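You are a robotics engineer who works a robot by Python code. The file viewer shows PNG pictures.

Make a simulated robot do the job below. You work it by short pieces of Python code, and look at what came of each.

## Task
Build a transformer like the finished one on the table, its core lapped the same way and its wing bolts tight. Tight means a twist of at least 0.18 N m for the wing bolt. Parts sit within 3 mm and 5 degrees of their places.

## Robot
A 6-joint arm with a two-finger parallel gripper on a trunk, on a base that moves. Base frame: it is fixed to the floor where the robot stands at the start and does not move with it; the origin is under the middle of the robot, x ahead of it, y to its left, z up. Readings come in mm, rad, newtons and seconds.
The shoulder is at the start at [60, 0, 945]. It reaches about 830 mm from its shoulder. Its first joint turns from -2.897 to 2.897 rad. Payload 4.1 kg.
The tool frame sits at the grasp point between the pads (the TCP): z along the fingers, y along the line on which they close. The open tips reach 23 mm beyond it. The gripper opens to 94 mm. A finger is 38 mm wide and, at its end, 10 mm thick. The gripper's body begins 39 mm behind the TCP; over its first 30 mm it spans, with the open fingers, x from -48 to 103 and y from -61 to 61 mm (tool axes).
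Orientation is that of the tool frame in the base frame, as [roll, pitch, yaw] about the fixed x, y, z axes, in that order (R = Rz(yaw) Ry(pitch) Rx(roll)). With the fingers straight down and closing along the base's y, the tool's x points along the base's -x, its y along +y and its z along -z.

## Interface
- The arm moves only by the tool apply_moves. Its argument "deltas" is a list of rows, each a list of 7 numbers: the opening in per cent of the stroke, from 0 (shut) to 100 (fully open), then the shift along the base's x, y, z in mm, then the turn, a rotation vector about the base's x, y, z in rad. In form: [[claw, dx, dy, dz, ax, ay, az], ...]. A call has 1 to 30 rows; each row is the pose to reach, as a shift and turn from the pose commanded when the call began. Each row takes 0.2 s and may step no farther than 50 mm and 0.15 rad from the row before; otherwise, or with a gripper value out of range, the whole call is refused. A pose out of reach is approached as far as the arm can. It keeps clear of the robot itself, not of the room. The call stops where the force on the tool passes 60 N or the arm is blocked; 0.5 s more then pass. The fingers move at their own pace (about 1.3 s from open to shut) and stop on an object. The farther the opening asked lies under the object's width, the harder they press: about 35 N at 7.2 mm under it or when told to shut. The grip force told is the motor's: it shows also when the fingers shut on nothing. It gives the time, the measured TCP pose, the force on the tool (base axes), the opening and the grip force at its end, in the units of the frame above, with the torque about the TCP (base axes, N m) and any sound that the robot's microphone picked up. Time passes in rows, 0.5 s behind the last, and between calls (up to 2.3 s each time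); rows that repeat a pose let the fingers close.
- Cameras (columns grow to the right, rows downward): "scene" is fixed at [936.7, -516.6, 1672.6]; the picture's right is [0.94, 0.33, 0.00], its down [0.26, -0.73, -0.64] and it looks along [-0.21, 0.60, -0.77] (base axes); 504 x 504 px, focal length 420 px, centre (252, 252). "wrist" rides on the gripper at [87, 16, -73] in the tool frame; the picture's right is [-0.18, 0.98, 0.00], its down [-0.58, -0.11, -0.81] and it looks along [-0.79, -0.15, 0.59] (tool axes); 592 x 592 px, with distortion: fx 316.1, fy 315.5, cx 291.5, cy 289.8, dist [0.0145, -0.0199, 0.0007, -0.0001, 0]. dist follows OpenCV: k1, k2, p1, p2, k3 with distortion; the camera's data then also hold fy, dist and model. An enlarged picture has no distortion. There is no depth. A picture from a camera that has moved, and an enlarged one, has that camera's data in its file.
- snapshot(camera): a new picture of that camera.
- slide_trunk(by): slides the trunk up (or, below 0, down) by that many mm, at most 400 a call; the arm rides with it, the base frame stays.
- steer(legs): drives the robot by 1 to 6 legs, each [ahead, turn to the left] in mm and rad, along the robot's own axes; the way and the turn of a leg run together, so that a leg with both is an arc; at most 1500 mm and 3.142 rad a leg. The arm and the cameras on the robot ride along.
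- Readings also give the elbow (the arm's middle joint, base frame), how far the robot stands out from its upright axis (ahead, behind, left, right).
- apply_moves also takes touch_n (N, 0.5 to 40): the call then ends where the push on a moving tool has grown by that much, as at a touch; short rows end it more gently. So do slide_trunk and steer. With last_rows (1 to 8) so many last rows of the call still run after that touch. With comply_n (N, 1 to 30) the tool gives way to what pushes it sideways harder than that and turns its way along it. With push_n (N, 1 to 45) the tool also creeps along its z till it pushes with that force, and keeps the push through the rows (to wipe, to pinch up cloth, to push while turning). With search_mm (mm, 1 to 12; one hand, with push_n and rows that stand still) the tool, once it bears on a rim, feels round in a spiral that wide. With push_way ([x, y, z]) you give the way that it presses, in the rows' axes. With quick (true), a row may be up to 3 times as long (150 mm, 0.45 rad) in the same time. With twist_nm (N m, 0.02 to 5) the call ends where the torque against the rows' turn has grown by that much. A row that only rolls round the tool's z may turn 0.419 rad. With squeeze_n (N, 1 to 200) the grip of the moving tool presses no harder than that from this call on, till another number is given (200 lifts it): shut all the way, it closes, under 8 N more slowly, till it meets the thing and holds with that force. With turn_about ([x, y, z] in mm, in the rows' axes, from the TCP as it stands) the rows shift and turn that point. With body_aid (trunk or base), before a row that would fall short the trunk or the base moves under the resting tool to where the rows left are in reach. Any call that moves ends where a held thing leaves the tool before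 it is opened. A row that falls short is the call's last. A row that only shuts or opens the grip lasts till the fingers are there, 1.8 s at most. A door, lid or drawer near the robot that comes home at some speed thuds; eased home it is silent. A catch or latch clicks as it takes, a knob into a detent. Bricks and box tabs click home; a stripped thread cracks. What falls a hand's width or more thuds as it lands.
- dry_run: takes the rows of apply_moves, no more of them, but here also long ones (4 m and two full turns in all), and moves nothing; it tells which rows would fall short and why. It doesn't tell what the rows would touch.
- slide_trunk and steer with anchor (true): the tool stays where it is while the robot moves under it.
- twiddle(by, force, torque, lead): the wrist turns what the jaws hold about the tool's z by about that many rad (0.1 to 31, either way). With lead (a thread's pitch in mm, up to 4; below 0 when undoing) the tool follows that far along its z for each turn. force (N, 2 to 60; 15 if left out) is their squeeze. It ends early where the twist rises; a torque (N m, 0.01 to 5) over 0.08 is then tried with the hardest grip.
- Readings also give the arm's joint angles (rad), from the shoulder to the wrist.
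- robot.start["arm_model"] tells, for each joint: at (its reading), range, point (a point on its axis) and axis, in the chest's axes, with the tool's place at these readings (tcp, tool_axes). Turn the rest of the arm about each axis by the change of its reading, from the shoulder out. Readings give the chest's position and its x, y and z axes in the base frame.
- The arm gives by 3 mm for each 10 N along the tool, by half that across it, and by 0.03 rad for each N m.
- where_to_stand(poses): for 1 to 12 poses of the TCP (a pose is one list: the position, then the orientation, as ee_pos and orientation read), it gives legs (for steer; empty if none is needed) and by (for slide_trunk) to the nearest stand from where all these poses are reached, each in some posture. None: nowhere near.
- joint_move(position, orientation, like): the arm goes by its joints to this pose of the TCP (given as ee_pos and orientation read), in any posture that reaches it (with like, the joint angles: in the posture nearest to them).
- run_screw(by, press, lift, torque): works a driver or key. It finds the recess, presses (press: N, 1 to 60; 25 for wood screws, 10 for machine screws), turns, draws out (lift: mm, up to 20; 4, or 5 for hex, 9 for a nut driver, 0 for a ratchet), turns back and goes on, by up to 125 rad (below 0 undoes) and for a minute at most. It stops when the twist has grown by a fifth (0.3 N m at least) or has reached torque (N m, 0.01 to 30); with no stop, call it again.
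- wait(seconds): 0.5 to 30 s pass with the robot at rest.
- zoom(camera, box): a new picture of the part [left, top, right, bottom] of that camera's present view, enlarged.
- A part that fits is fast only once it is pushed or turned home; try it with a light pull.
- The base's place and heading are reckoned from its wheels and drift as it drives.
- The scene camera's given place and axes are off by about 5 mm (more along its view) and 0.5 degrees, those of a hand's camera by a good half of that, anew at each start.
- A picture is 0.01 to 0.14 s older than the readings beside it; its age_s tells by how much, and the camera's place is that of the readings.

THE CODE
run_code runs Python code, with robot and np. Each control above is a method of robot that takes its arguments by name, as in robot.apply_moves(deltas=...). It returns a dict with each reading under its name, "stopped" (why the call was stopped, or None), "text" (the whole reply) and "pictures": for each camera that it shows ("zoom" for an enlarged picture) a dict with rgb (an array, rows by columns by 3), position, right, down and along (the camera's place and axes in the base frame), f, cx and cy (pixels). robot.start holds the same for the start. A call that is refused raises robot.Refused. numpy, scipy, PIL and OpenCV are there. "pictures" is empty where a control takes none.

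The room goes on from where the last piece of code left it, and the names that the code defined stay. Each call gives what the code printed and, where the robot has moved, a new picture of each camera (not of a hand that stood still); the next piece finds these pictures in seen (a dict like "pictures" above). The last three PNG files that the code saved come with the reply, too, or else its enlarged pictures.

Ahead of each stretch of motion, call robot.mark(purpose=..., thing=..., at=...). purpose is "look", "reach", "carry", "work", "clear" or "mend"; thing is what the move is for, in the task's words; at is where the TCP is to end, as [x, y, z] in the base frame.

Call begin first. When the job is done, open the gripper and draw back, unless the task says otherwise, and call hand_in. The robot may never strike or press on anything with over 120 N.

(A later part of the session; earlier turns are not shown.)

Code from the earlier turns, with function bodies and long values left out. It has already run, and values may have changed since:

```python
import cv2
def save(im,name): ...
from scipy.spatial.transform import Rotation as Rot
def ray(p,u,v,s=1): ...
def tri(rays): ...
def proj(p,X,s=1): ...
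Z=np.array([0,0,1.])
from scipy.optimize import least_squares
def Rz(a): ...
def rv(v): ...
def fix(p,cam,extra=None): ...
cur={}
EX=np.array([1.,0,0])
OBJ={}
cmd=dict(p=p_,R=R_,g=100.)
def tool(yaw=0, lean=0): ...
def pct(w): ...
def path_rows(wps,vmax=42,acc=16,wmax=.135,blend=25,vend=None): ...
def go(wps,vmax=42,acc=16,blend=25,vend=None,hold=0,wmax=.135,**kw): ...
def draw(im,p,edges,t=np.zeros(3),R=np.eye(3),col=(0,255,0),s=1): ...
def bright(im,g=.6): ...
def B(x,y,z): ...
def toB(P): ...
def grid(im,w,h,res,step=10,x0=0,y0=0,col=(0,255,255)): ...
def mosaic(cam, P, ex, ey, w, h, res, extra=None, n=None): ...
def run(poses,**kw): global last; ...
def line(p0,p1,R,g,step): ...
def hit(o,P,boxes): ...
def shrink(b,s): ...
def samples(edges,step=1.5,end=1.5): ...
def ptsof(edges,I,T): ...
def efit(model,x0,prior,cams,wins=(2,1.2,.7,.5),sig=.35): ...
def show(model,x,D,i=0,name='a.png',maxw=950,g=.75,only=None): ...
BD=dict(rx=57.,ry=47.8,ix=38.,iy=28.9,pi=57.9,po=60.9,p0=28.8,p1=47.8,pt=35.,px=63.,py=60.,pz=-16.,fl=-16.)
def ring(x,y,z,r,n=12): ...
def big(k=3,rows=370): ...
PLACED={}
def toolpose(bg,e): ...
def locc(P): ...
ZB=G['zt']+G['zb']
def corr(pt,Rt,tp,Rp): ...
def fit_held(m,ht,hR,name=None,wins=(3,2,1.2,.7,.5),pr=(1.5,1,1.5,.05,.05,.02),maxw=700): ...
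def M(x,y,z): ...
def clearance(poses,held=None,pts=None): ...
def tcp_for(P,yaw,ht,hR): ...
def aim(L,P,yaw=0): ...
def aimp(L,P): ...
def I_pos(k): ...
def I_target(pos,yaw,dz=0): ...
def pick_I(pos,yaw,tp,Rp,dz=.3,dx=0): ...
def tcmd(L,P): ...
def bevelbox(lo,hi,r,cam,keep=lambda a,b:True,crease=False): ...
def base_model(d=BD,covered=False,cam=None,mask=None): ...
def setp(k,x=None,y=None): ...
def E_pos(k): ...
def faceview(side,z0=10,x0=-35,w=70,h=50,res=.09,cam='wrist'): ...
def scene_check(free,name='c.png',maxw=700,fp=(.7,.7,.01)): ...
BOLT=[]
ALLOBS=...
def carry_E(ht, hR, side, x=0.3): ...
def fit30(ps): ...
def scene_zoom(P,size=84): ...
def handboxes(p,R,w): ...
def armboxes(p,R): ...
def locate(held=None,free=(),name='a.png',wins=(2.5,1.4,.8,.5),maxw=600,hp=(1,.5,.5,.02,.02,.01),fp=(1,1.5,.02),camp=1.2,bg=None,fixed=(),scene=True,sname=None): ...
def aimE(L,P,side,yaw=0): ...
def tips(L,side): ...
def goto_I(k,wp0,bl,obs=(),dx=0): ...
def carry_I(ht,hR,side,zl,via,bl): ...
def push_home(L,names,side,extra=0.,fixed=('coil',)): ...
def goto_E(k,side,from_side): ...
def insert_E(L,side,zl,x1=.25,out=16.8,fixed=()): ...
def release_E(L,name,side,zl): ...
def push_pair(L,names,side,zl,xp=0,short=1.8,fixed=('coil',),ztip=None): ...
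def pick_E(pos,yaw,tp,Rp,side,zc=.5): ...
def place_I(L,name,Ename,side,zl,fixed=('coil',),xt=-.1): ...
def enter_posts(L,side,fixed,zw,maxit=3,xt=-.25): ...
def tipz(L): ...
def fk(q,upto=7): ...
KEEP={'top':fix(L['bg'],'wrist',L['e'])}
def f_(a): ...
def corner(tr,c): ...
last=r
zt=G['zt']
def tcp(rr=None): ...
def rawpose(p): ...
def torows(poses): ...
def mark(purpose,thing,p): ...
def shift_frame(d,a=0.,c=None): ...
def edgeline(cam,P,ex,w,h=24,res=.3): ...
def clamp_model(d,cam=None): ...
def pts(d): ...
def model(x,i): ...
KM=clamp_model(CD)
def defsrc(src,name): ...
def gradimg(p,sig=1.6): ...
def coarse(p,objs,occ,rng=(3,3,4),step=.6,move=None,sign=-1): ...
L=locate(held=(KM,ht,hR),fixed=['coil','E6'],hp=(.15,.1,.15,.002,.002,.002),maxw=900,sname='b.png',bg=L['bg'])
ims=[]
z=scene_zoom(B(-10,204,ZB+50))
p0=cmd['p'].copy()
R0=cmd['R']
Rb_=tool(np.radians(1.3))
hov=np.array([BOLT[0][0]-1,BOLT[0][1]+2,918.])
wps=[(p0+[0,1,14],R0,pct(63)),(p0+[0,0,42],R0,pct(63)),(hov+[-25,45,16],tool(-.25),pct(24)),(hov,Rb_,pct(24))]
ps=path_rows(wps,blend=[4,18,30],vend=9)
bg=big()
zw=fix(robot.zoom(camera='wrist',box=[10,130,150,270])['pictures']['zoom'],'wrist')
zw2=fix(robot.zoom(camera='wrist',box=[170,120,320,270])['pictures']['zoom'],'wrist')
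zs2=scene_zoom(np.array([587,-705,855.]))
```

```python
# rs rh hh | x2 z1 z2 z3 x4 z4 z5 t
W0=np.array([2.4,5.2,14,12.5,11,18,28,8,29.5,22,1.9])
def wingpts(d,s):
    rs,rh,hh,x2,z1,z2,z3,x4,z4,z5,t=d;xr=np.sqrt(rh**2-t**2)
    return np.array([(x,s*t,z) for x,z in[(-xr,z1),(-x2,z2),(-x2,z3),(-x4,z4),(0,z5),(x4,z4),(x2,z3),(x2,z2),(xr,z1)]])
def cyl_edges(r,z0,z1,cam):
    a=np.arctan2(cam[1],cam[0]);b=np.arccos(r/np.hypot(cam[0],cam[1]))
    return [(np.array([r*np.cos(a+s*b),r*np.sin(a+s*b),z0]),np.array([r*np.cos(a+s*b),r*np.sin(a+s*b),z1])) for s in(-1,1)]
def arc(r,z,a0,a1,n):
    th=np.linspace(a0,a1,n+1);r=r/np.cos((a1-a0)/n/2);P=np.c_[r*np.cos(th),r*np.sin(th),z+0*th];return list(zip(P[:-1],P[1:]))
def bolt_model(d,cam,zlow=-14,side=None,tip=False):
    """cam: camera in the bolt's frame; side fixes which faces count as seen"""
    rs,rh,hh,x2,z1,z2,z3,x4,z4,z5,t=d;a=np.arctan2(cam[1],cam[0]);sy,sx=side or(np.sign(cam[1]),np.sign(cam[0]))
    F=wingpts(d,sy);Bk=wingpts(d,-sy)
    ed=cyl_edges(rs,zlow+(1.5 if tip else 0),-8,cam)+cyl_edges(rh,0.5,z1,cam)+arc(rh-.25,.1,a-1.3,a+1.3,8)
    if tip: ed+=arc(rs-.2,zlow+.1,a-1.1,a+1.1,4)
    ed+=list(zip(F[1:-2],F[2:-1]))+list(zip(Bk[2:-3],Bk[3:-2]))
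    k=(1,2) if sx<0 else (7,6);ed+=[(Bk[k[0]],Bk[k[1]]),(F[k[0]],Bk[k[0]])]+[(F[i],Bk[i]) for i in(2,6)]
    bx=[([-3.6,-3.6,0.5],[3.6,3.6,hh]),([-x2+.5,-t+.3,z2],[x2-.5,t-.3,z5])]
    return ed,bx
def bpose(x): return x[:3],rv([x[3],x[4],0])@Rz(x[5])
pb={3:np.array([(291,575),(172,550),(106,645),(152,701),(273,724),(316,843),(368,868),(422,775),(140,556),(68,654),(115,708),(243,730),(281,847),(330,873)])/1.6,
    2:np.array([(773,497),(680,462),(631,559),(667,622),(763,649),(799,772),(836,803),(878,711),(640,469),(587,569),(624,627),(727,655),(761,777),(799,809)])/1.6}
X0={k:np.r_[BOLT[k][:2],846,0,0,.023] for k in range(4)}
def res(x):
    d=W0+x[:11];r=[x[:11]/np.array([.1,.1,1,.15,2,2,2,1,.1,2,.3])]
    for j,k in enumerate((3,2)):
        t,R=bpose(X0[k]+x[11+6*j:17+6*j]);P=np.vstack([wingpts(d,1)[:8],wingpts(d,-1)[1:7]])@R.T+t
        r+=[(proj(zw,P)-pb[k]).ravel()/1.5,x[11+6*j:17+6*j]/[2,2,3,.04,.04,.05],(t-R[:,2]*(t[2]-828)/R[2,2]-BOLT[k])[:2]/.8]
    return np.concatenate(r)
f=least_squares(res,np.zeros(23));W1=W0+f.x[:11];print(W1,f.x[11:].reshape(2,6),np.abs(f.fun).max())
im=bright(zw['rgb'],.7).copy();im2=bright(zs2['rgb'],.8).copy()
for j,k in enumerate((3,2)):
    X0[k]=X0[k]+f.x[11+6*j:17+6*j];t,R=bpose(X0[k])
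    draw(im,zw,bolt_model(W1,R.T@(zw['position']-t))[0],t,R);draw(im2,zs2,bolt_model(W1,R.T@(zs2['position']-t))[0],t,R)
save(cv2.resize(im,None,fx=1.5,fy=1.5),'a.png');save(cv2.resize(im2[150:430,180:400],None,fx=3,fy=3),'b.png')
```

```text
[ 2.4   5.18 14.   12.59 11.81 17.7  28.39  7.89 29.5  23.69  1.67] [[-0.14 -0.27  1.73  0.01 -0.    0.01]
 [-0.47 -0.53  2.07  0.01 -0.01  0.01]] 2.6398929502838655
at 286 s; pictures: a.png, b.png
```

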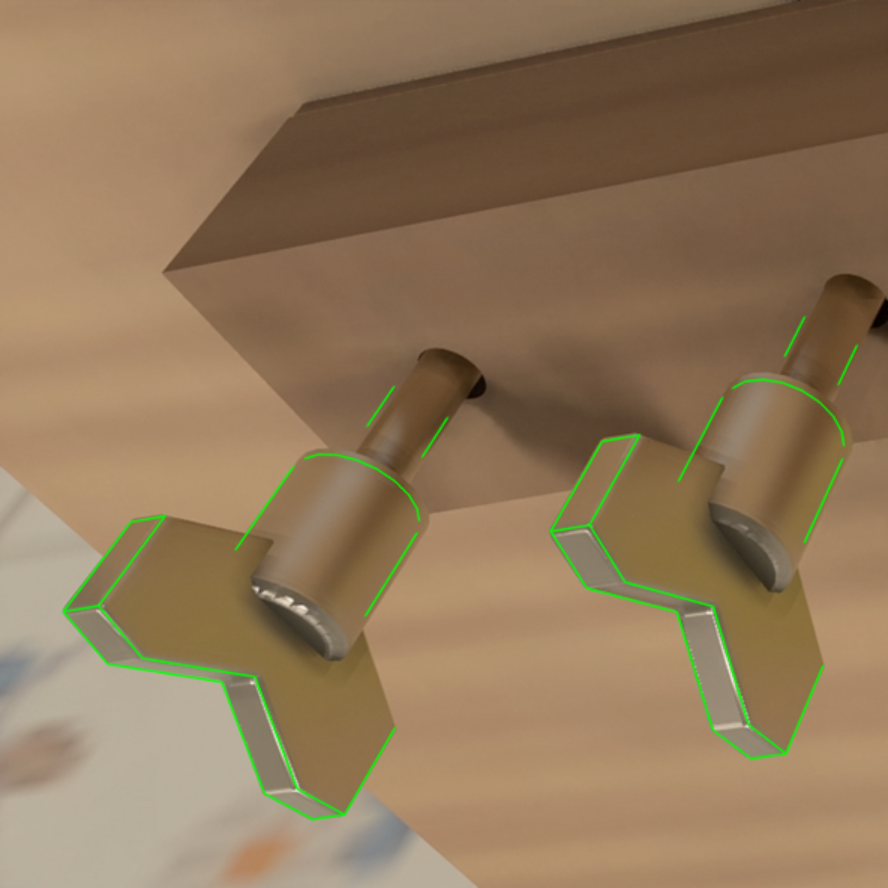

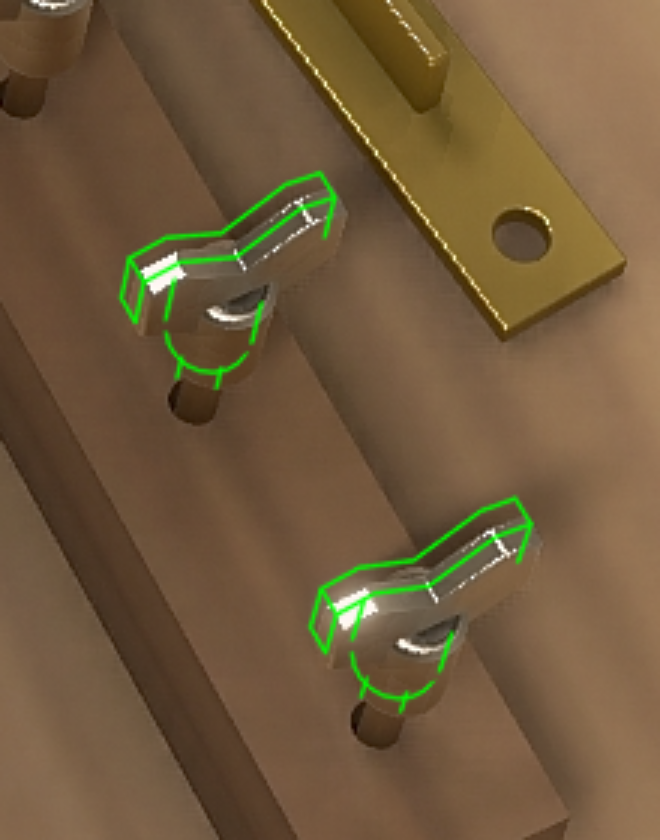

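```python
def scorer(p,objs,occ,move=None,sig=1.6,step=2.5):
    bx=list(occ)+[shrink(b,.12)+(t,R) for _,bs,t,R in objs for b in bs];PP=[];DD=[];WW=[]
    for k,(ed,_,t,R) in enumerate(objs):
        if not len(ed) or (move is not None and k not in move): continue
        I,T=samples(ed,step,1.);P,D=ptsof(ed,I,T);P=P@R.T+t;D=D@R.T;v=~hit(p['position'],P,bx);PP.append(P[v]);DD.append(D[v]);WW.append(1/np.sqrt(np.bincount(I)[I][v]))
    P=np.vstack(PP);D=np.vstack(DD);Wt=np.concatenate(WW)
    if not len(P): return lambda S:np.zeros(len(S))
    q=proj(p,P);tg=proj(p,P+D*.1)-q;tg/=np.linalg.norm(tg,axis=1)[:,None]+1e-9;n=np.c_[-tg[:,1],tg[:,0]]
    T=gradimg(p,sig);H,W=T.shape[:2];m=(q[:,0]>12)&(q[:,0]<W-12)&(q[:,1]>12)&(q[:,1]<H-12)&((P-p['position'])@p['along']>10);P=P[m];n=n[m];Wt=Wt[m];N=np.c_[n[:,0]**2,2*n[:,0]*n[:,1],n[:,1]**2]
    def score(S):
        if not len(P): return np.zeros(len(S))
        out=[]
        for i in range(0,len(S),500):
            s=S[i:i+500];q=proj(p,(P[None]+s[:,None]).reshape(-1,3)).reshape(len(s),-1,2);t=T[np.clip(q[...,1].astype(int),0,H-1),np.clip(q[...,0].astype(int),0,W-1)]
            g=np.sqrt(np.maximum((t*N).sum(2),0));out.append((g/(g+.04))@Wt/(Wt.sum()+3))
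        return np.concatenate(out)
    return score
def search(fs,rng=(3,3,4),step=.5):
    score=lambda S:sum(f(S) for f in fs)
    S=np.stack(np.meshgrid(*[np.arange(-int(r/step),int(r/step)+1)*step for r in rng]),-1).reshape(-1,3);sc_=score(S);best=None
    for s0 in S[np.argsort(-sc_)[:6]]:
        S2=s0+np.stack(np.meshgrid(*[np.arange(-2,3)*step/3*(r>0) for r in rng]),-1).reshape(-1,3);s2=score(S2)
        if best is None or s2.max()>best[0]: best=(s2.max(),S2[s2.argmax()])
    return best[1],best[0]
wc=fix(bg,'wrist');tp,Rp=toolpose(bg,np.zeros(6));w=last['width'];zH1=KEEP['sz']['H1']
# the wrist camera's own error, from the workpiece corner and the second bar
ca=OBJ['Ca'];Rb=Rz(OBJ['B'][2])
stat=[KM+(np.array([ca[0],ca[1],zt]),Rz(ca[2])),([],[([-14,-82,0],[14,82,28.5])],np.array([586.1,-680.6,zt]),Rz(.023)),base_model(BD,True,toB(wc['position'])-[0,0,ZB])+(B(0,0,ZB),Rb)]+[(m[0] if k=='E6' else [],m[1],B(a,b,ZB+z),Rb@Rz(yw)) for k,(m,a,b,z,yw) in PLACED.items()]
s,sc_=search([scorer(wc,stat,handboxes(tp,Rp,w))]);print(s,sc_)
def model(x,i): return stat,handboxes(tp,Rp,w),fix(bg,'wrist',x)
e,sd,D=efit(model,np.r_[-s,0,0,0],np.r_[1,1,1,.002,.002,.002],1,(1,.7,.5));print(e[:3],e[3:]*1000,sd);show(model,e,D,0,'a.png',1000)
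wc=fix(bg,'wrist',e);tp,Rp=toolpose(bg,e)
XB={}
for k in range(4):
    x=np.r_[BOLT[k][:2],845.5,0,0,.023];x[3:5]=(-.03,-.01) if k==0 else (.035,.03)
    x[:2]+=np.array([x[4],-x[3]])*30;t,R=bpose(x);fs=[]
    for p,occ in((wc,handboxes(tp,Rp,w)),(zH1 if k<2 else zs2,[])): fs.append(scorer(p,[bolt_model(W1,R.T@(p['position']-t))+(t,R)],occ,step=1.5))
    s,sc_=search(fs,(3,3,3));x[:3]+=s;XB[k]=x;print(k,x,sc_)
```

```text
[ 0.67  0.83 -2.33] 0.608124760295017
[-0.23 -0.61  1.95] [ 1.6  2.2 -2.9] [0.2  0.33 0.19 0.   0.   0.  ]
0 [ 584.06 -614.05  847.67   -0.03   -0.01    0.02] 1.0973776592939066
1 [ 584.63 -660.63  847.83    0.04    0.03    0.02] 1.137660093574079
2 [ 585.37 -704.53  847.83    0.04    0.03    0.02] 1.0954774187787124
3 [ 586.61 -748.6   847.5     0.04    0.03    0.02] 1.1081887541952862
at 286 s; pictures: a.png
```

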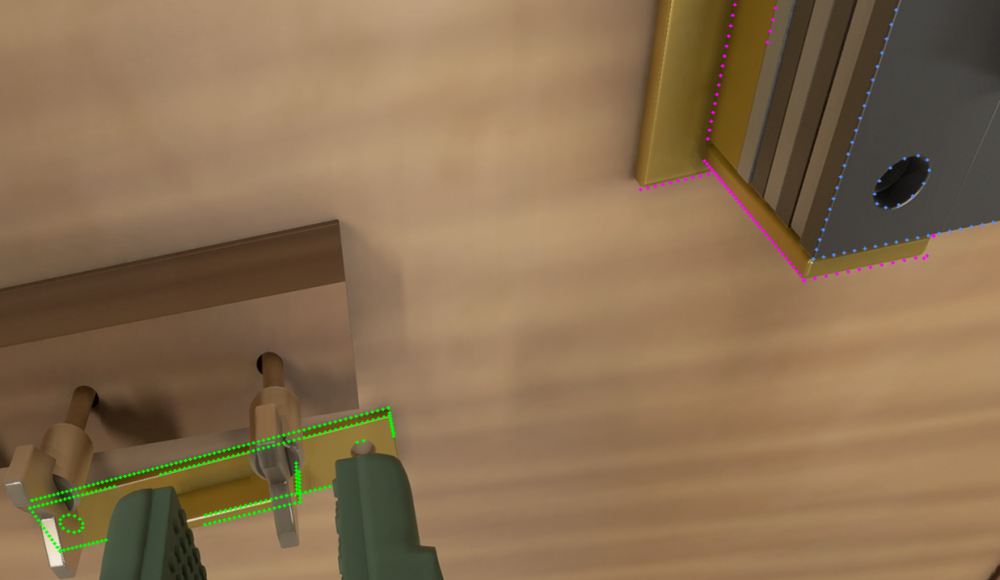

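```python
cams_=[wc,zH1,zs2];Xs=np.array([XB[k] for k in range(4)])
sides=[[tuple(np.sign(bpose(x)[1].T@(p['position']-x[:3]))[[1,0]]) for x in Xs] for p in cams_]
def model(x,i):
    p=cams_[i];d=W1+x[:11];objs=[]
    if i==0: p=fix(bg,'wrist',e+np.r_[x[-3:],0,0,0])
    for k in range(4):
        t,R=bpose(Xs[k]+x[11+6*k:17+6*k]);m=bolt_model(d,R.T@(p['position']-t),-15,sides[i][k])
        if i==2 and k==0: m=([],m[1])
        objs.append(m+(t,R))
    return objs,(handboxes(tp,Rp,w) if i==0 else []),p
pr=np.r_[.2,.2,.1,.3,.3,.5,.5,.5,.02,.5,.2,np.tile([1,1,1,.03,.03,.03],4),.3,.3,.3]
x,sd,D=efit(model,np.zeros(len(pr)),pr,3,(1,.7,.5,.4))
W2=W1+x[:11];XB=Xs+x[11:35].reshape(4,6);print(W2,x[-3:]);print(XB[:,:3],np.degrees(XB[:,3:]),np.degrees(sd[14:17]))
show(model,x,D,0,'a.png',1200)
im=cv2.resize(bright(zH1['rgb'],.8),None,fx=2.5,fy=2.5,interpolation=cv2.INTER_CUBIC)
for k in range(3):
    t,R=bpose(XB[k]);draw(im,zH1,bolt_model(W2,R.T@(zH1['position']-t))[0],t,R,s=2.5)
save(im[250:1200,400:1000],'b.png')
```

```text
[ 2.45  5.52 14.   12.73 11.81 17.81 29.59  7.43 29.5  24.23  1.88] [-0.4   0.18  0.25]
[[ 584.18 -613.96  847.61]
 [ 585.15 -660.66  847.45]
 [ 586.01 -704.7   847.52]
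 [ 587.05 -748.7   847.45]] [[-1.63  0.12  1.34]
 [ 1.84  0.18  1.06]
 [ 1.74  0.22  1.16]
 [ 1.72  0.11  1.36]] [0.11 0.15 0.19]
at 286 s; pictures: a.png, b.png
```

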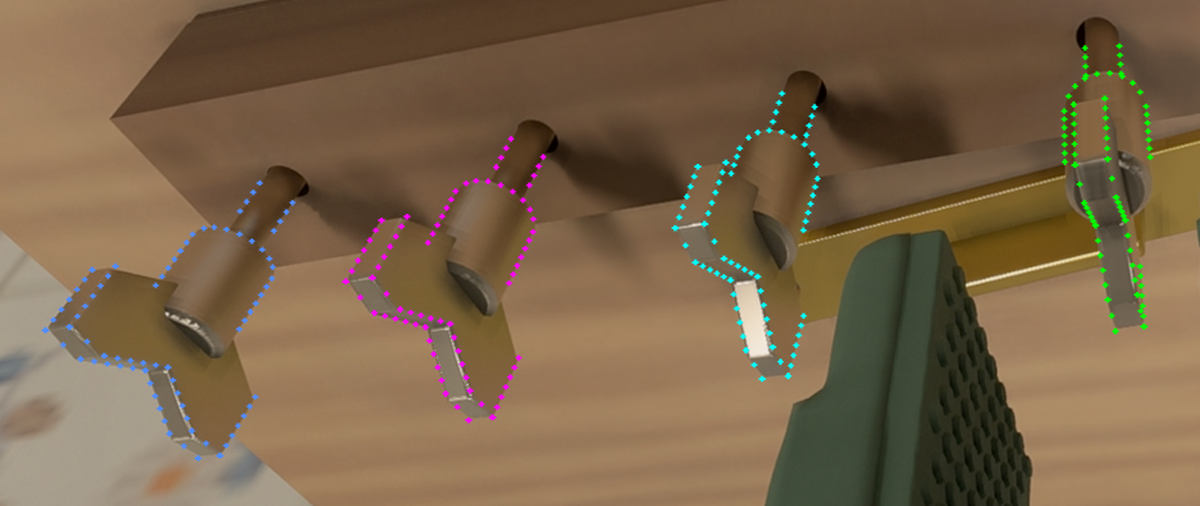

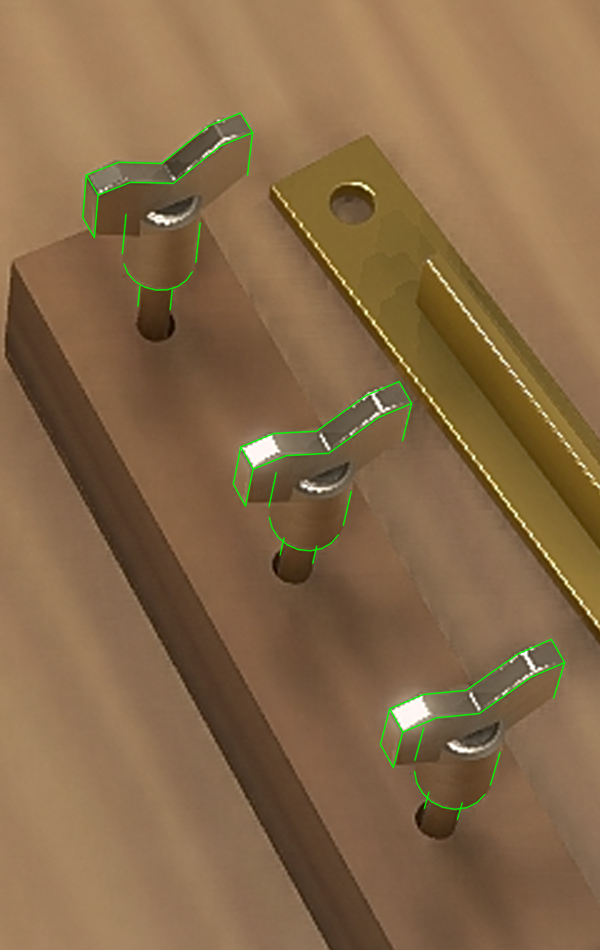

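```python
WB=W2.copy();WB[2]=15.7
def bolt_grasp(k):
    t,R=bpose(XB[k]);c=t+R@[0,0,-32.5];return np.array([(t+R@[0,0,24])[0],c[1],t[2]+42.4])
tpw=tp+x[-3:];g_=bolt_grasp(0);print(tpw,g_,cmd['p'])
Rg=tool(np.radians(1.1));pg=cmd['p']+(g_-tpw)
go([(pg+[0,0,14],Rg,pct(16)),(pg,Rg,pct(16))],vmax=14,acc=8,blend=3,vend=4)
def bolt_in_tool(ht,hR,zlow=-15,tip=False,name='a.png',pr=(.6,.6,.8,.01,.004,.02),rng=(2,2,2.5),bg=None,maxw=600):
    bg=bg or big();wc=fix(bg,'wrist');tp,Rp=toolpose(bg,np.zeros(6));w=last['width'];occ=handboxes(tp,Rp,w)
    def mk(x):
        t=tp+Rp@(ht+x[:3]);R=Rp@rv(x[3:6])@hR;return [bolt_model(WB,R.T@(wc['position']-t),zlow,side,tip)+(t,R)]
    side=tuple(np.sign((Rp@hR).T@(wc['position']-tp-Rp@ht))[[1,0]])
    s,sc_=search([scorer(wc,mk(np.zeros(6)),occ,step=1.2)],rng,.4);x0=np.r_[Rp.T@s,0,0,0]
    model=lambda x,i:(mk(x),occ,wc)
    x,sd,D=efit(model,x0,np.array(pr),1,(.8,.6,.4))
    if name: show(model,x,D,0,name,maxw)
    print('bolt in tool',ht+x[:3],'tilt deg',np.degrees(x[3:]),'sd',sd[:3],np.degrees(sd[3:]),'score',round(sc_,2));return ht+x[:3],rv(x[3:6])@hR
t,R=bpose(XB[0]);p_,R_=tcp();h0,hR0=bolt_in_tool(R_.T@(t-g_),R_.T@R)
```

```text
[ 582.08 -613.47  918.86] [ 584.23 -614.88  890.01] [ 583.69 -612.62  918.  ]
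t 287.6 p [ 585.25 -613.73  888.8 ] B [  73.23 -143.05] err [-0.59  0.31 -0.36] [-6. -0.  0.] F [-0.3  0.6 -0.2] M [-0.05 -0.02  0.01] w 15.9 0.1
bolt in tool [ 0.24  0.6  42.39] tilt deg [ 0.13  0.12 -0.14] sd [0.3  0.08 0.38] [0.13 0.18 0.22] score 0.67
at 288 s; pictures: scene, wrist, a.png
```

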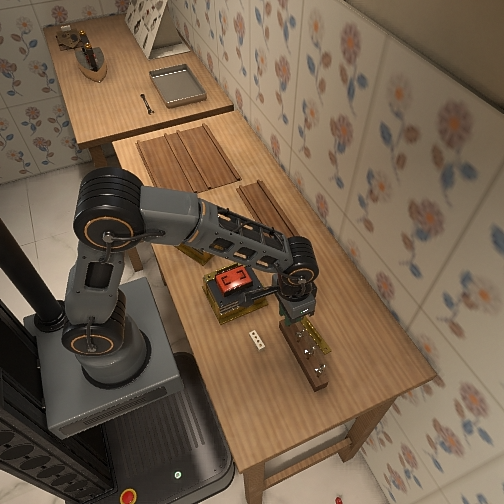

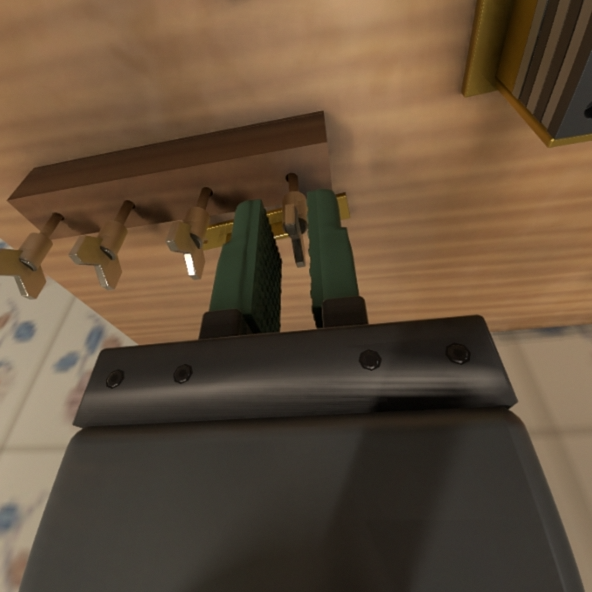

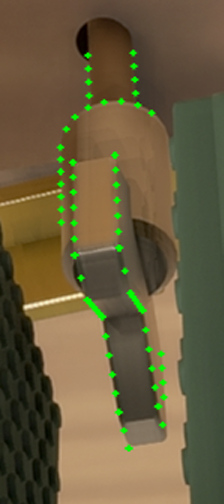

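```python
def locate_holder(ks,withCa=True,name='a.png',bg=None):
    bg=bg or big();wc=fix(bg,'wrist');tp,Rp=toolpose(bg,np.zeros(6));w=last['width'];Rb=Rz(OBJ['B'][2]);objs=[]
    for k in ks:
        t,R=bpose(XB[k]);objs.append(bolt_model(WB,R.T@(wc['position']-t),-15)+(t,R))
    objs+=[([],[([-14,-82,0],[14,82,28.5])],np.array([586.1,-680.6,zt]),Rz(.023)),base_model(BD,True,toB(wc['position'])-[0,0,ZB])+(B(0,0,ZB),Rb)]+[(m[0] if k=='E6' else [],m[1],B(a,b,ZB+z),Rb@Rz(yw)) for k,(m,a,b,z,yw) in PLACED.items()]
    if withCa: objs.append(KM+(np.array([ca[0],ca[1],zt]),Rz(ca[2])))
    occ=handboxes(tp,Rp,w);s,sc_=search([scorer(wc,objs,occ,step=1.5)])
    model=lambda x,i:(objs,occ,fix(bg,'wrist',x))
    e,sd,D=efit(model,np.r_[-s,0,0,0],np.r_[1,1,1,.002,.002,.002],1,(.9,.6,.45))
    if name: show(model,e,D,0,name,900)
    t,R=toolpose(bg,e);print('e',e[:3],(e[3:]*1000).round(1),'sd',sd[:3],'tcp',t,'tilt mrad',(Rot.from_matrix(R@cmd['R'].T).as_rotvec()*1000).round(1),'score',round(sc_,2));return t,R
t_,R_=locate_holder([0,1,2,3]);print(t_-g_);t,R=bpose(XB[0]);print(R_.T@(t-t_),R_.T@(t+R@[0,0,24]-t_))
```

```text
e [-2.11 -1.6   0.73] [ 0.8  0.5 -6. ] sd [0.07 0.07 0.06] tcp [ 584.7  -614.46  889.57] tilt mrad [-4.2  0.9 -3.3] score 0.6
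[ 0.47  0.43 -0.44]
[ 0.47  0.68 41.96] [ 0.43  1.26 17.97]
at 288 s; pictures: a.png
```

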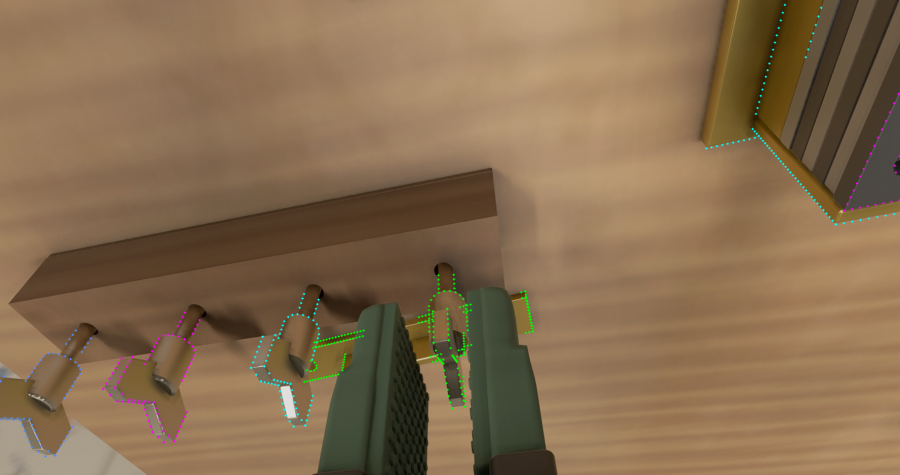

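```python
print(last["joints allow a turn about the tool's z of"],last['joint angles'])
run([(cmd['p'],cmd['R'],0.)])
assert 1<last['width']<6
hb=np.array([.45,0,42.]);hRb=R_.T@Rz(.023);hRb=np.diag([-1.,1,-1])
HOLES=[(47.5,38.4),(-47.5,38.4),(47.5,-38.4),(-47.5,-38.4)]
p0=cmd['p'].copy();Rt=tool(OBJ['B'][2]);hov=B(*HOLES[0],ZB+40+10+87)
mark('carry','wing bolt',hov-[0,0,49])
run(line(p0,p0+[0,0,12],cmd['R'],0.,6))
wps=[(p0+[0,0,48],None,0.),(p0+[-8,40,84],Rt,0.),(hov+[3,-25,12],Rt,0.),(hov,Rt,0.)]
go(wps,blend=[12,25,14],vend=8,acc=14)
bg=big();save(cv2.resize(bright(bg['rgb'][100:900,550:1250],.75),None,fx=1.2,fy=1.2,interpolation=cv2.INTER_CUBIC),'a.png')
z=scene_zoom(B(35,30,ZB+55));save(cv2.resize(bright(z['rgb'],.8),None,fx=1.6,fy=1.6,interpolation=cv2.INTER_CUBIC),'b.png')
```

```text
[3.316, -2.618] [0.283, 0.239, 0.0, 1.977, -0.007, 0.923, -0.283]
t 288.4 p [ 585.25 -614.01  889.3 ] B [  73.22 -143.33] err [-0.59  0.02  0.14] [-7.  2.  3.] F [-1.4 -0.6  1.9] M [-0.04  0.05  0.  ] w 2.4 34.8
    ['mean force: [0.13, 0.03, 0.33]']
t 289.1 p [ 585.67 -613.72  901.3 ] B [  73.65 -143.06] err [-0.17  0.32  0.14] [-7.  2.  3.] F [ 0.9 -1.5 -0.2] M [-0.06  0.01  0.01] w 2.4 35.6
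t 291.6 p [ 551.23 -433.64  959.4 ] B [48.36 38.52] err [ 0.85  0.17 -0.27] [-1.  1.  0.] F [-0.6 -0.2 -0.8] M [-0.01 -0.01  0.02] w 2.4 35.0
at 292 s; pictures: scene, wrist, a.png, b.png
```

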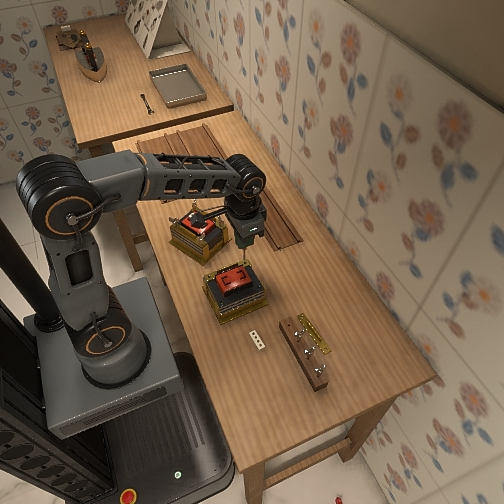

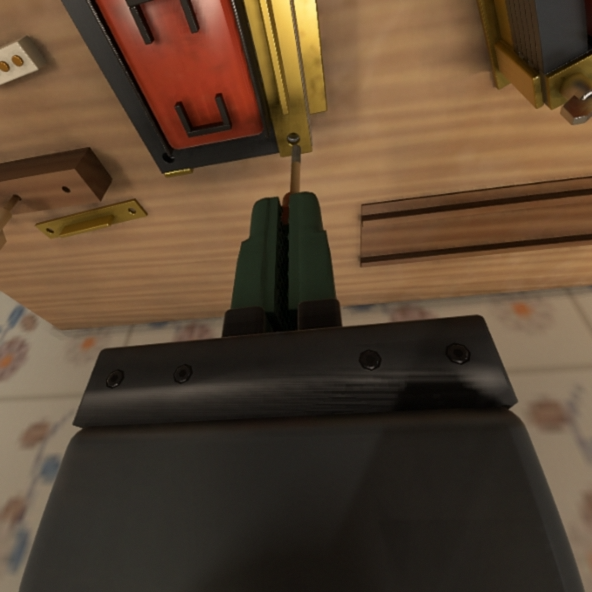

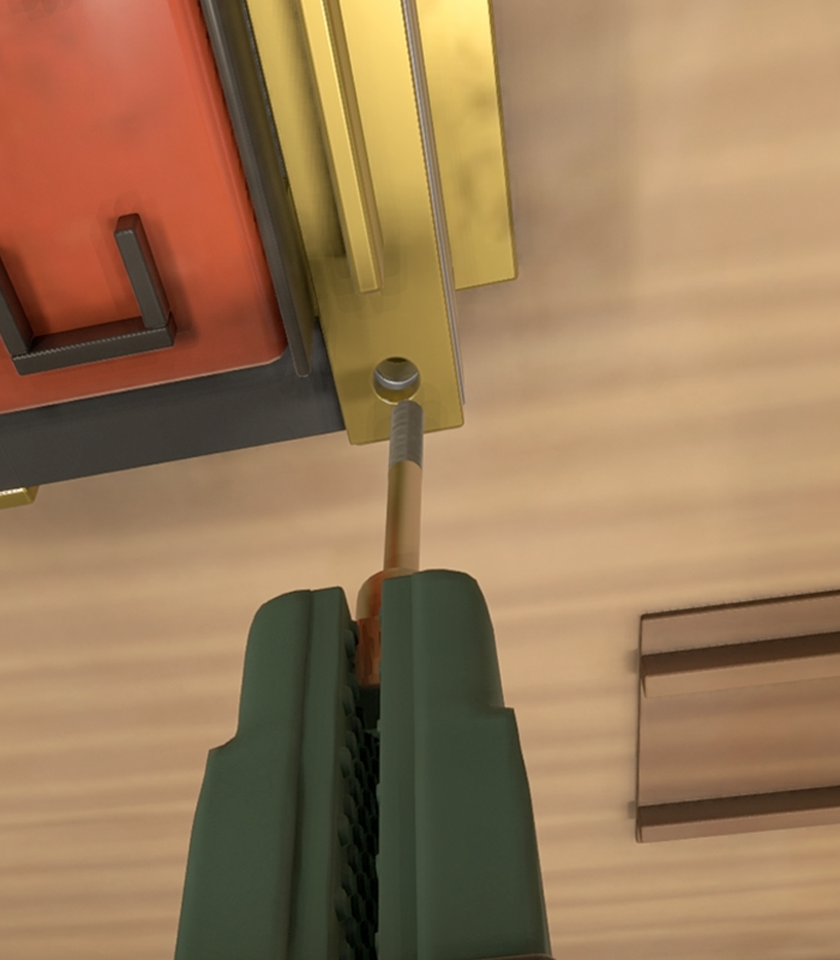

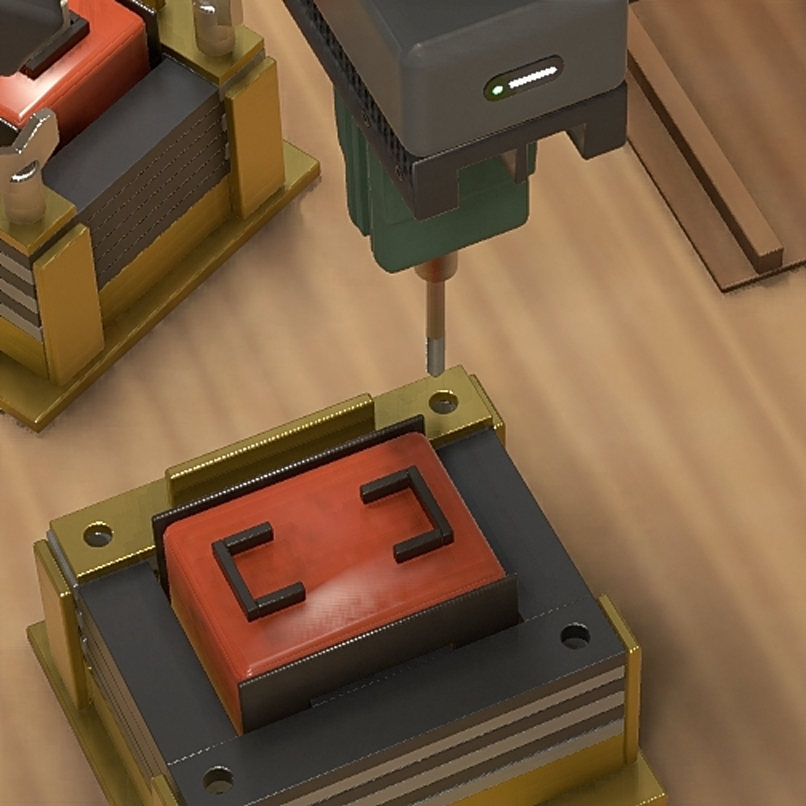

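```python
LB=dict(len=45.)
def shank_model(cam,ln,wings=False):
    rs,rh=WB[0],WB[1];a=np.arctan2(cam[1],cam[0])
    ed=cyl_edges(rs,-ln+1.5,-ln+15,cam)+cyl_edges(rs,-ln+15,-7,cam)+cyl_edges(rh,0.5,11,cam)+arc(rh-.25,.1,a-1.3,a+1.3,8)+arc(rs-.3,-ln+.15,a-1.,a+1.,4)
    return ed,[([-3.6,-3.6,0.5],[3.6,3.6,15]),([-1.6,-1.6,-ln+1],[1.6,1.6,0])]
def locate_bolt(hb,hRb,hole,clamp,name='a.png',sname='b.png',hp=(.5,.4,.6,.015,.015),lp=.05,bg=None,freeclamp=True,wins=(1.,.7,.45),maxw=600,rng=(2,2,2)):
    bg=bg or big();w=last['width'];Rb=Rz(OBJ['B'][2]);PL=dict(PLACED)
    zs=scene_zoom(B(hole[0]*.45,hole[1]*.6,ZB+45))['raw']
    bm=[base_model(BD,True,toB(fix(b,c)['position'])-[0,0,ZB]) for b,c in[(bg,'wrist'),(zs,'scene')]]
    def model(x,i):
        p=fix(bg,'wrist',x[:6]) if i==0 else fix(zs,'scene',np.r_[x[-3:],0,0,0]);t,R=toolpose(bg,x)
        tb=t+R@(hb+x[6:9]);Rbt=R@rv([x[9],x[10],0])@hRb
        objs=[bm[i]+(B(0,0,ZB),Rb),shank_model(Rbt.T@(p['position']-tb),LB['len']+x[11])+(tb,Rbt)]
        m,a,b,z,yw=PL[clamp];objs.append(m+(B(a+x[12],b+x[13],ZB+z),Rb@Rz(yw+x[14])))
        for k,(m,a,b,z,yw) in PL.items():
            if k!=clamp: objs.append((m[0] if k in('coil','C1','C2') or (k=='E6' and 'C2' not in PL) else [],m[1],B(a,b,ZB+z),Rb@Rz(yw)))
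        return objs,handboxes(t,R,w)+(armboxes(t,R) if i else []),p
    pr=np.r_[1.5,1.5,1.5,.002,.002,.003,hp,lp,np.array([.3,.3,.005])*(1 if freeclamp else .1),.25,.25,.15];x0=np.zeros(len(pr))
    o,c,p=model(x0,0);s,sc_=search([scorer(p,o,c,move=[k for k in range(len(o)) if k!=1])],(3.5,3.5,4));x0[:3]=-s
    fs=[]
    for i in(0,1): o,c,p=model(x0,i);fs.append(scorer(p,o,c,move=[1],step=1.,sig=1.2))
    s2,sc2=search(fs,rng,.4);x0[6:9]=toolpose(bg,x0)[1].T@s2
    xi=x0.copy();xi[6:9]=0
    x,sd,D=efit(model,x0,pr,2,wins)
    if name: show(model,x,D,0,name,maxw);show(model,x,D,1,sname,maxw)
    t,R=toolpose(bg,x);h=hb+x[6:9];hR=rv([x[9],x[10],0])@hRb;ln=LB['len']+x[11];tb=t+R@h;ax=(R@hR)[:,2]
    m,a,b,z,yw=PL[clamp];PLACED[clamp]=(m,a+x[12],b+x[13],z,yw+x[14])
    out=dict(p=t,R=R,c0=cmd['p'].copy(),R0=cmd['R'].copy(),hb=h,hRb=hR,len=ln,hub=toB(tb)-[0,0,ZB],tip=toB(tb-ax*ln)-[0,0,ZB],ax=ax,bg=bg,e=x[:6],tB=toB(t)-[0,0,ZB])
    print('coarse',(-s).round(1),round(sc_,2),s2.round(1),round(sc2,2),'e',x[:3],(x[3:6]*1000).round(1),'tcp',out['tB'],'-cmd',toB(t)-toB(cmd['p']))
    print('in hand',h,'tilt',np.degrees(x[9:11]),'len',round(ln,2),'| clamp',np.array(PLACED[clamp][1:3]),round(np.degrees(PLACED[clamp][4]),2))
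    print('hub-hole',out['hub']-[*hole,0],'tip-hole',out['tip']-[*hole,0],'lean deg',np.degrees(Rb.T@ax)[:2],'sd',sd[6:9],np.degrees(sd[9:11]))
    return out
wc=fix(bg,'wrist');print(toB(tri([ray(wc,550+407/1.2,100+406/1.2),ray(z,436/1.6,373/1.6)])[0])-[0,0,ZB])
Lb=locate_bolt(hb,hRb,HOLES[0],'C1',lp=1.,bg=bg,wins=(1.4,1,.7,.45))
```

```text
[46.99 40.15 51.08]
coarse [-1.   0.3  0.7] 0.67 [ 0.3  1.5 -0.1] 1.34 e [-1.92 -0.21  1.71] [ 4.7 -3.8 -0.2] tcp [ 46.67  37.89 138.77] -cmd [-0.83 -0.51  1.77]
in hand [-0.53  0.63 43.2 ] tilt [-1.79  0.27] len 43.75 | clamp [ 0.74 38.81] -0.09
hub-hole [-0.16  0.39 95.58] tip-hole [-0.23  2.05 51.86] lean deg [ 0.08 -2.16] sd [0.13 0.1  0.22] [0.19 0.18]
at 292 s; pictures: a.png, b.png
```

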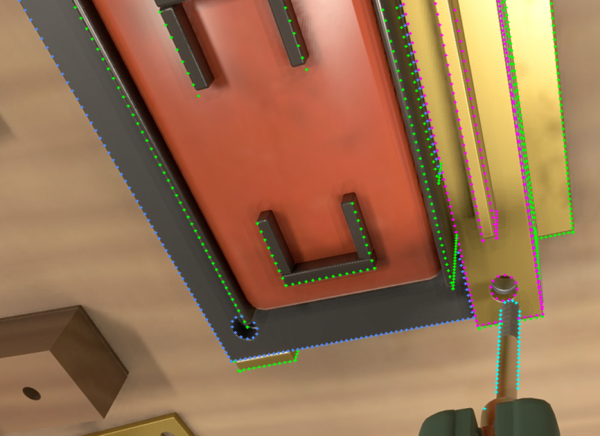

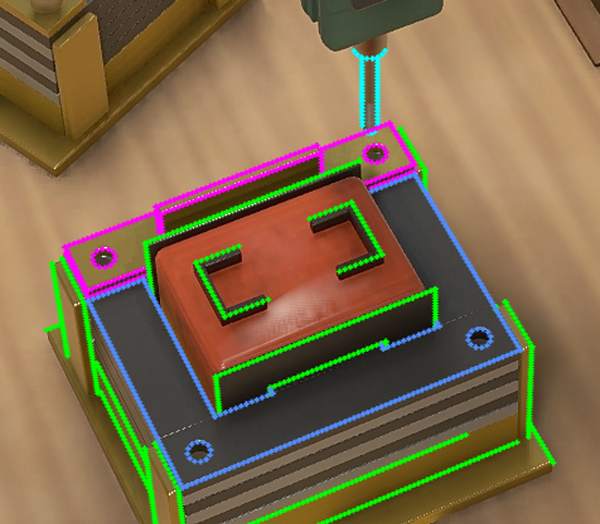

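```python
def overlay(Lb,hole,clamp,name='a.png'):
    t=B(*Lb['hub'][:2],ZB+Lb['hub'][2]);R=Lb['R']@Lb['hRb'];Rb=Rz(OBJ['B'][2]);m,a,b,z_,yw=PLACED[clamp];ims=[]
    mid=(t+B(*hole,ZB+36))/2
    for cam in('wrist','scene'):
        p0=fix(cur[cam],cam,Lb['e'] if cam=='wrist' else None);c=proj(p0,mid)[0];S=100 if cam=='wrist' else 40
        zz=fix(robot.zoom(camera=cam,box=[int(c[0]-S/2),int(c[1]-S/2),int(c[0]-S/2)+S,int(c[1]-S/2)+S])['pictures']['zoom'],cam,Lb['e'] if cam=='wrist' else None)
        s=800/zz['rgb'].shape[0];im=cv2.resize(bright(zz['rgb'],.75),(800,800),interpolation=cv2.INTER_CUBIC)
        draw(im,zz,shank_model(R.T@(zz['position']-t),Lb['len'])[0],t,R,(0,255,255),s)
        draw(im,zz,ring(*hole,39.7,3.6,24)+ring(*hole,36,3.6,24),B(0,0,ZB),Rb,(0,255,0),s)
        ims.append(im[:,150:650])
    save(np.hstack(ims),name)
overlay(Lb,HOLES[0],'C1')
```

```text
at 292 s; pictures: a.png
```

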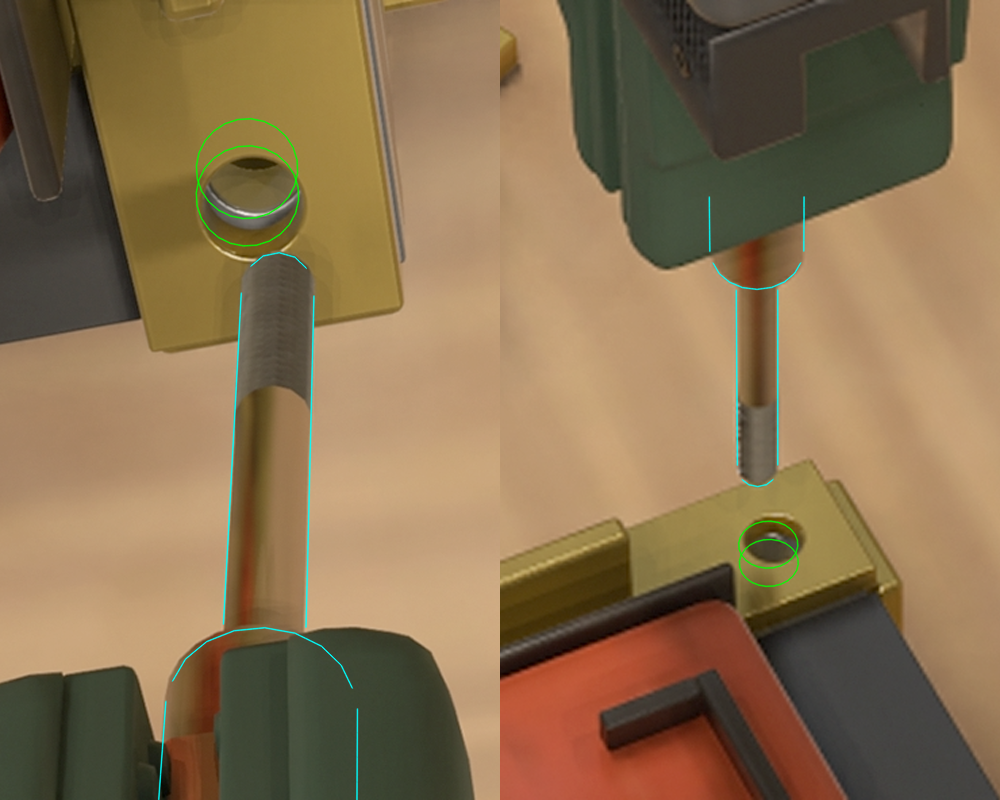

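```python
LB['len']=44.
def aim_bolt(Lb,tipB,level=True):
    """command that puts the tip at tipB (base frame), the bolt upright"""
    dR=rv(np.cross(Lb['ax'],Z)) if level else np.eye(3);tip=B(*Lb['tip'][:2],ZB+Lb['tip'][2])
    pw=B(tipB[0],tipB[1],ZB+tipB[2])+dR@(Lb['p']-tip);return Lb['c0']+(pw-Lb['p']),dR@Lb['R0']
h=HOLES[0];pa,Ra=aim_bolt(Lb,(h[0]+.3,h[1]+.2,42.5))
go([(pa,Ra,0.)],vmax=5,acc=4,wmax=.02)
Lb=locate_bolt(Lb['hb'],Lb['hRb'],h,'C1',name=None,hp=(.3,.2,.3,.01,.006),lp=.3,rng=(1.2,1.2,1.2));overlay(Lb,h,'C1')
```

```text
t 292.6 p [ 551.4  -432.01  949.7 ] B [48.61 40.14] err [ 0.69  0.34 -0.64] [5. 5. 1.] F [ 0.1 -0.2 -0.6] M [ 0.01 -0.01  0.  ] w 2.4 34.9
coarse [-1.  -1.7  0.3] 0.7 [-0.4  0.1  0.4] 1.47 e [-1.76 -2.13  0.78] [ 4.  -3.6 -1.5] tcp [ 47.22  38.76 129.58] -cmd [-0.68 -1.08  1.91]
in hand [-0.26  0.64 42.81] tilt [-0.19 -0.04] len 43.78 | clamp [ 0.78 38.77] -0.11
hub-hole [ 0.09 -0.2  86.77] tip-hole [ 0.03  0.09 42.99] lean deg [ 0.07 -0.38] sd [0.11 0.08 0.16] [0.15 0.14]
at 293 s; pictures: scene, wrist, a.png
```

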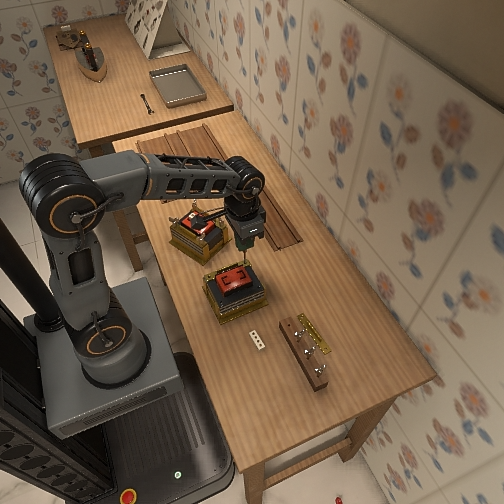

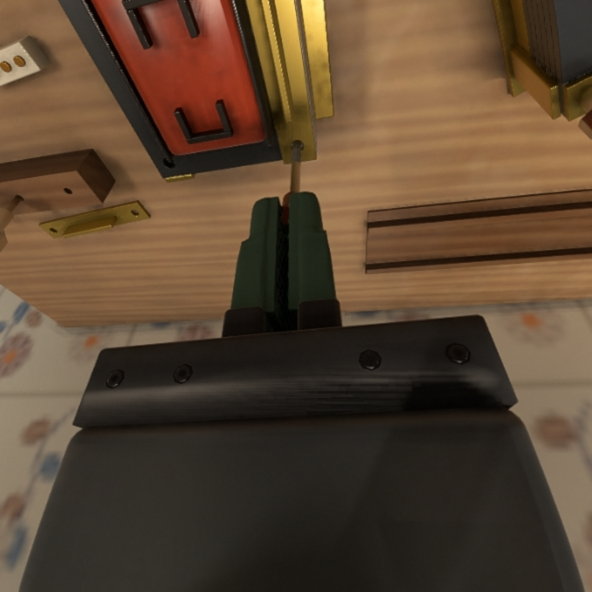

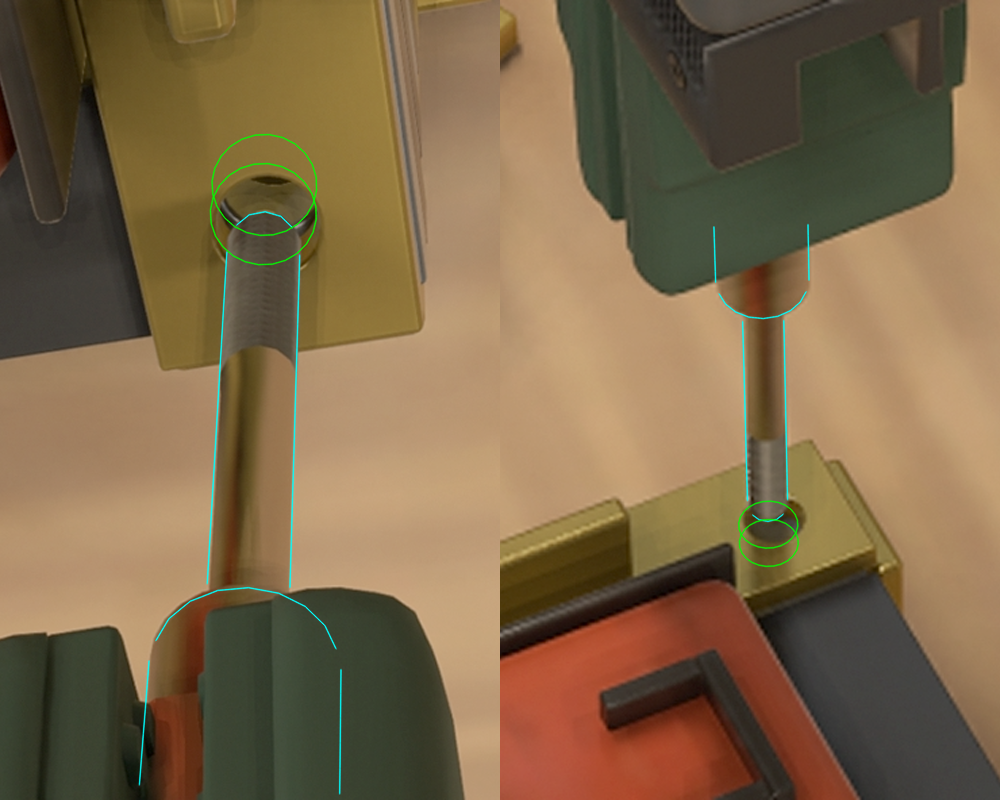

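```python
p0=cmd['p'].copy();a=p0+[.1,0,-39];b=p0+[.1,0,-46]
r=run(line(p0,a,cmd['R'],0.,4.4)+line(a,b,cmd['R'],0.,1.8),touch_n=4)
print(p0-cmd['p'],r['text'][-300:])
z=scene_zoom(B(35,30,ZB+55));save(cv2.resize(bright(z['rgb'],.8),None,fx=1.6,fy=1.6,interpolation=cv2.INTER_CUBIC),'b.png')
z=robot.zoom(camera='wrist',box=[230,130,370,270])['pictures']['zoom'];save(bright(z['rgb'],.7),'a.png')
```

```text
t 295.8 p [ 550.17 -433.46  907.5 ] B [47.3  38.76] err [-0.64 -1.11  0.  ] [7. 5. 3.] F [ 0.  -0.7  0.1] M [ 0.17 -0.01  0.06] w 2.7 34.4
    ['stopped in row 13: the force on the tool changed by as much as was asked; the commanded pose now lies on the r']
[-0.1   0.   42.84]  out: [462.0, 261.0, 295.0, 268.0]
chest position: [445.5, -272.9, 945.0]
chest axes: [[0.7144, 0.6997, 0.0], [-0.6997, 0.7144, 0.0], [0.0, 0.0, 1.0]]
stopped in row 13: the force on the tool changed by as much as was asked; the commanded pose now lies on the row's line, as far along as the tool got
at 296 s; pictures: scene, wrist, b.png, a.png
```

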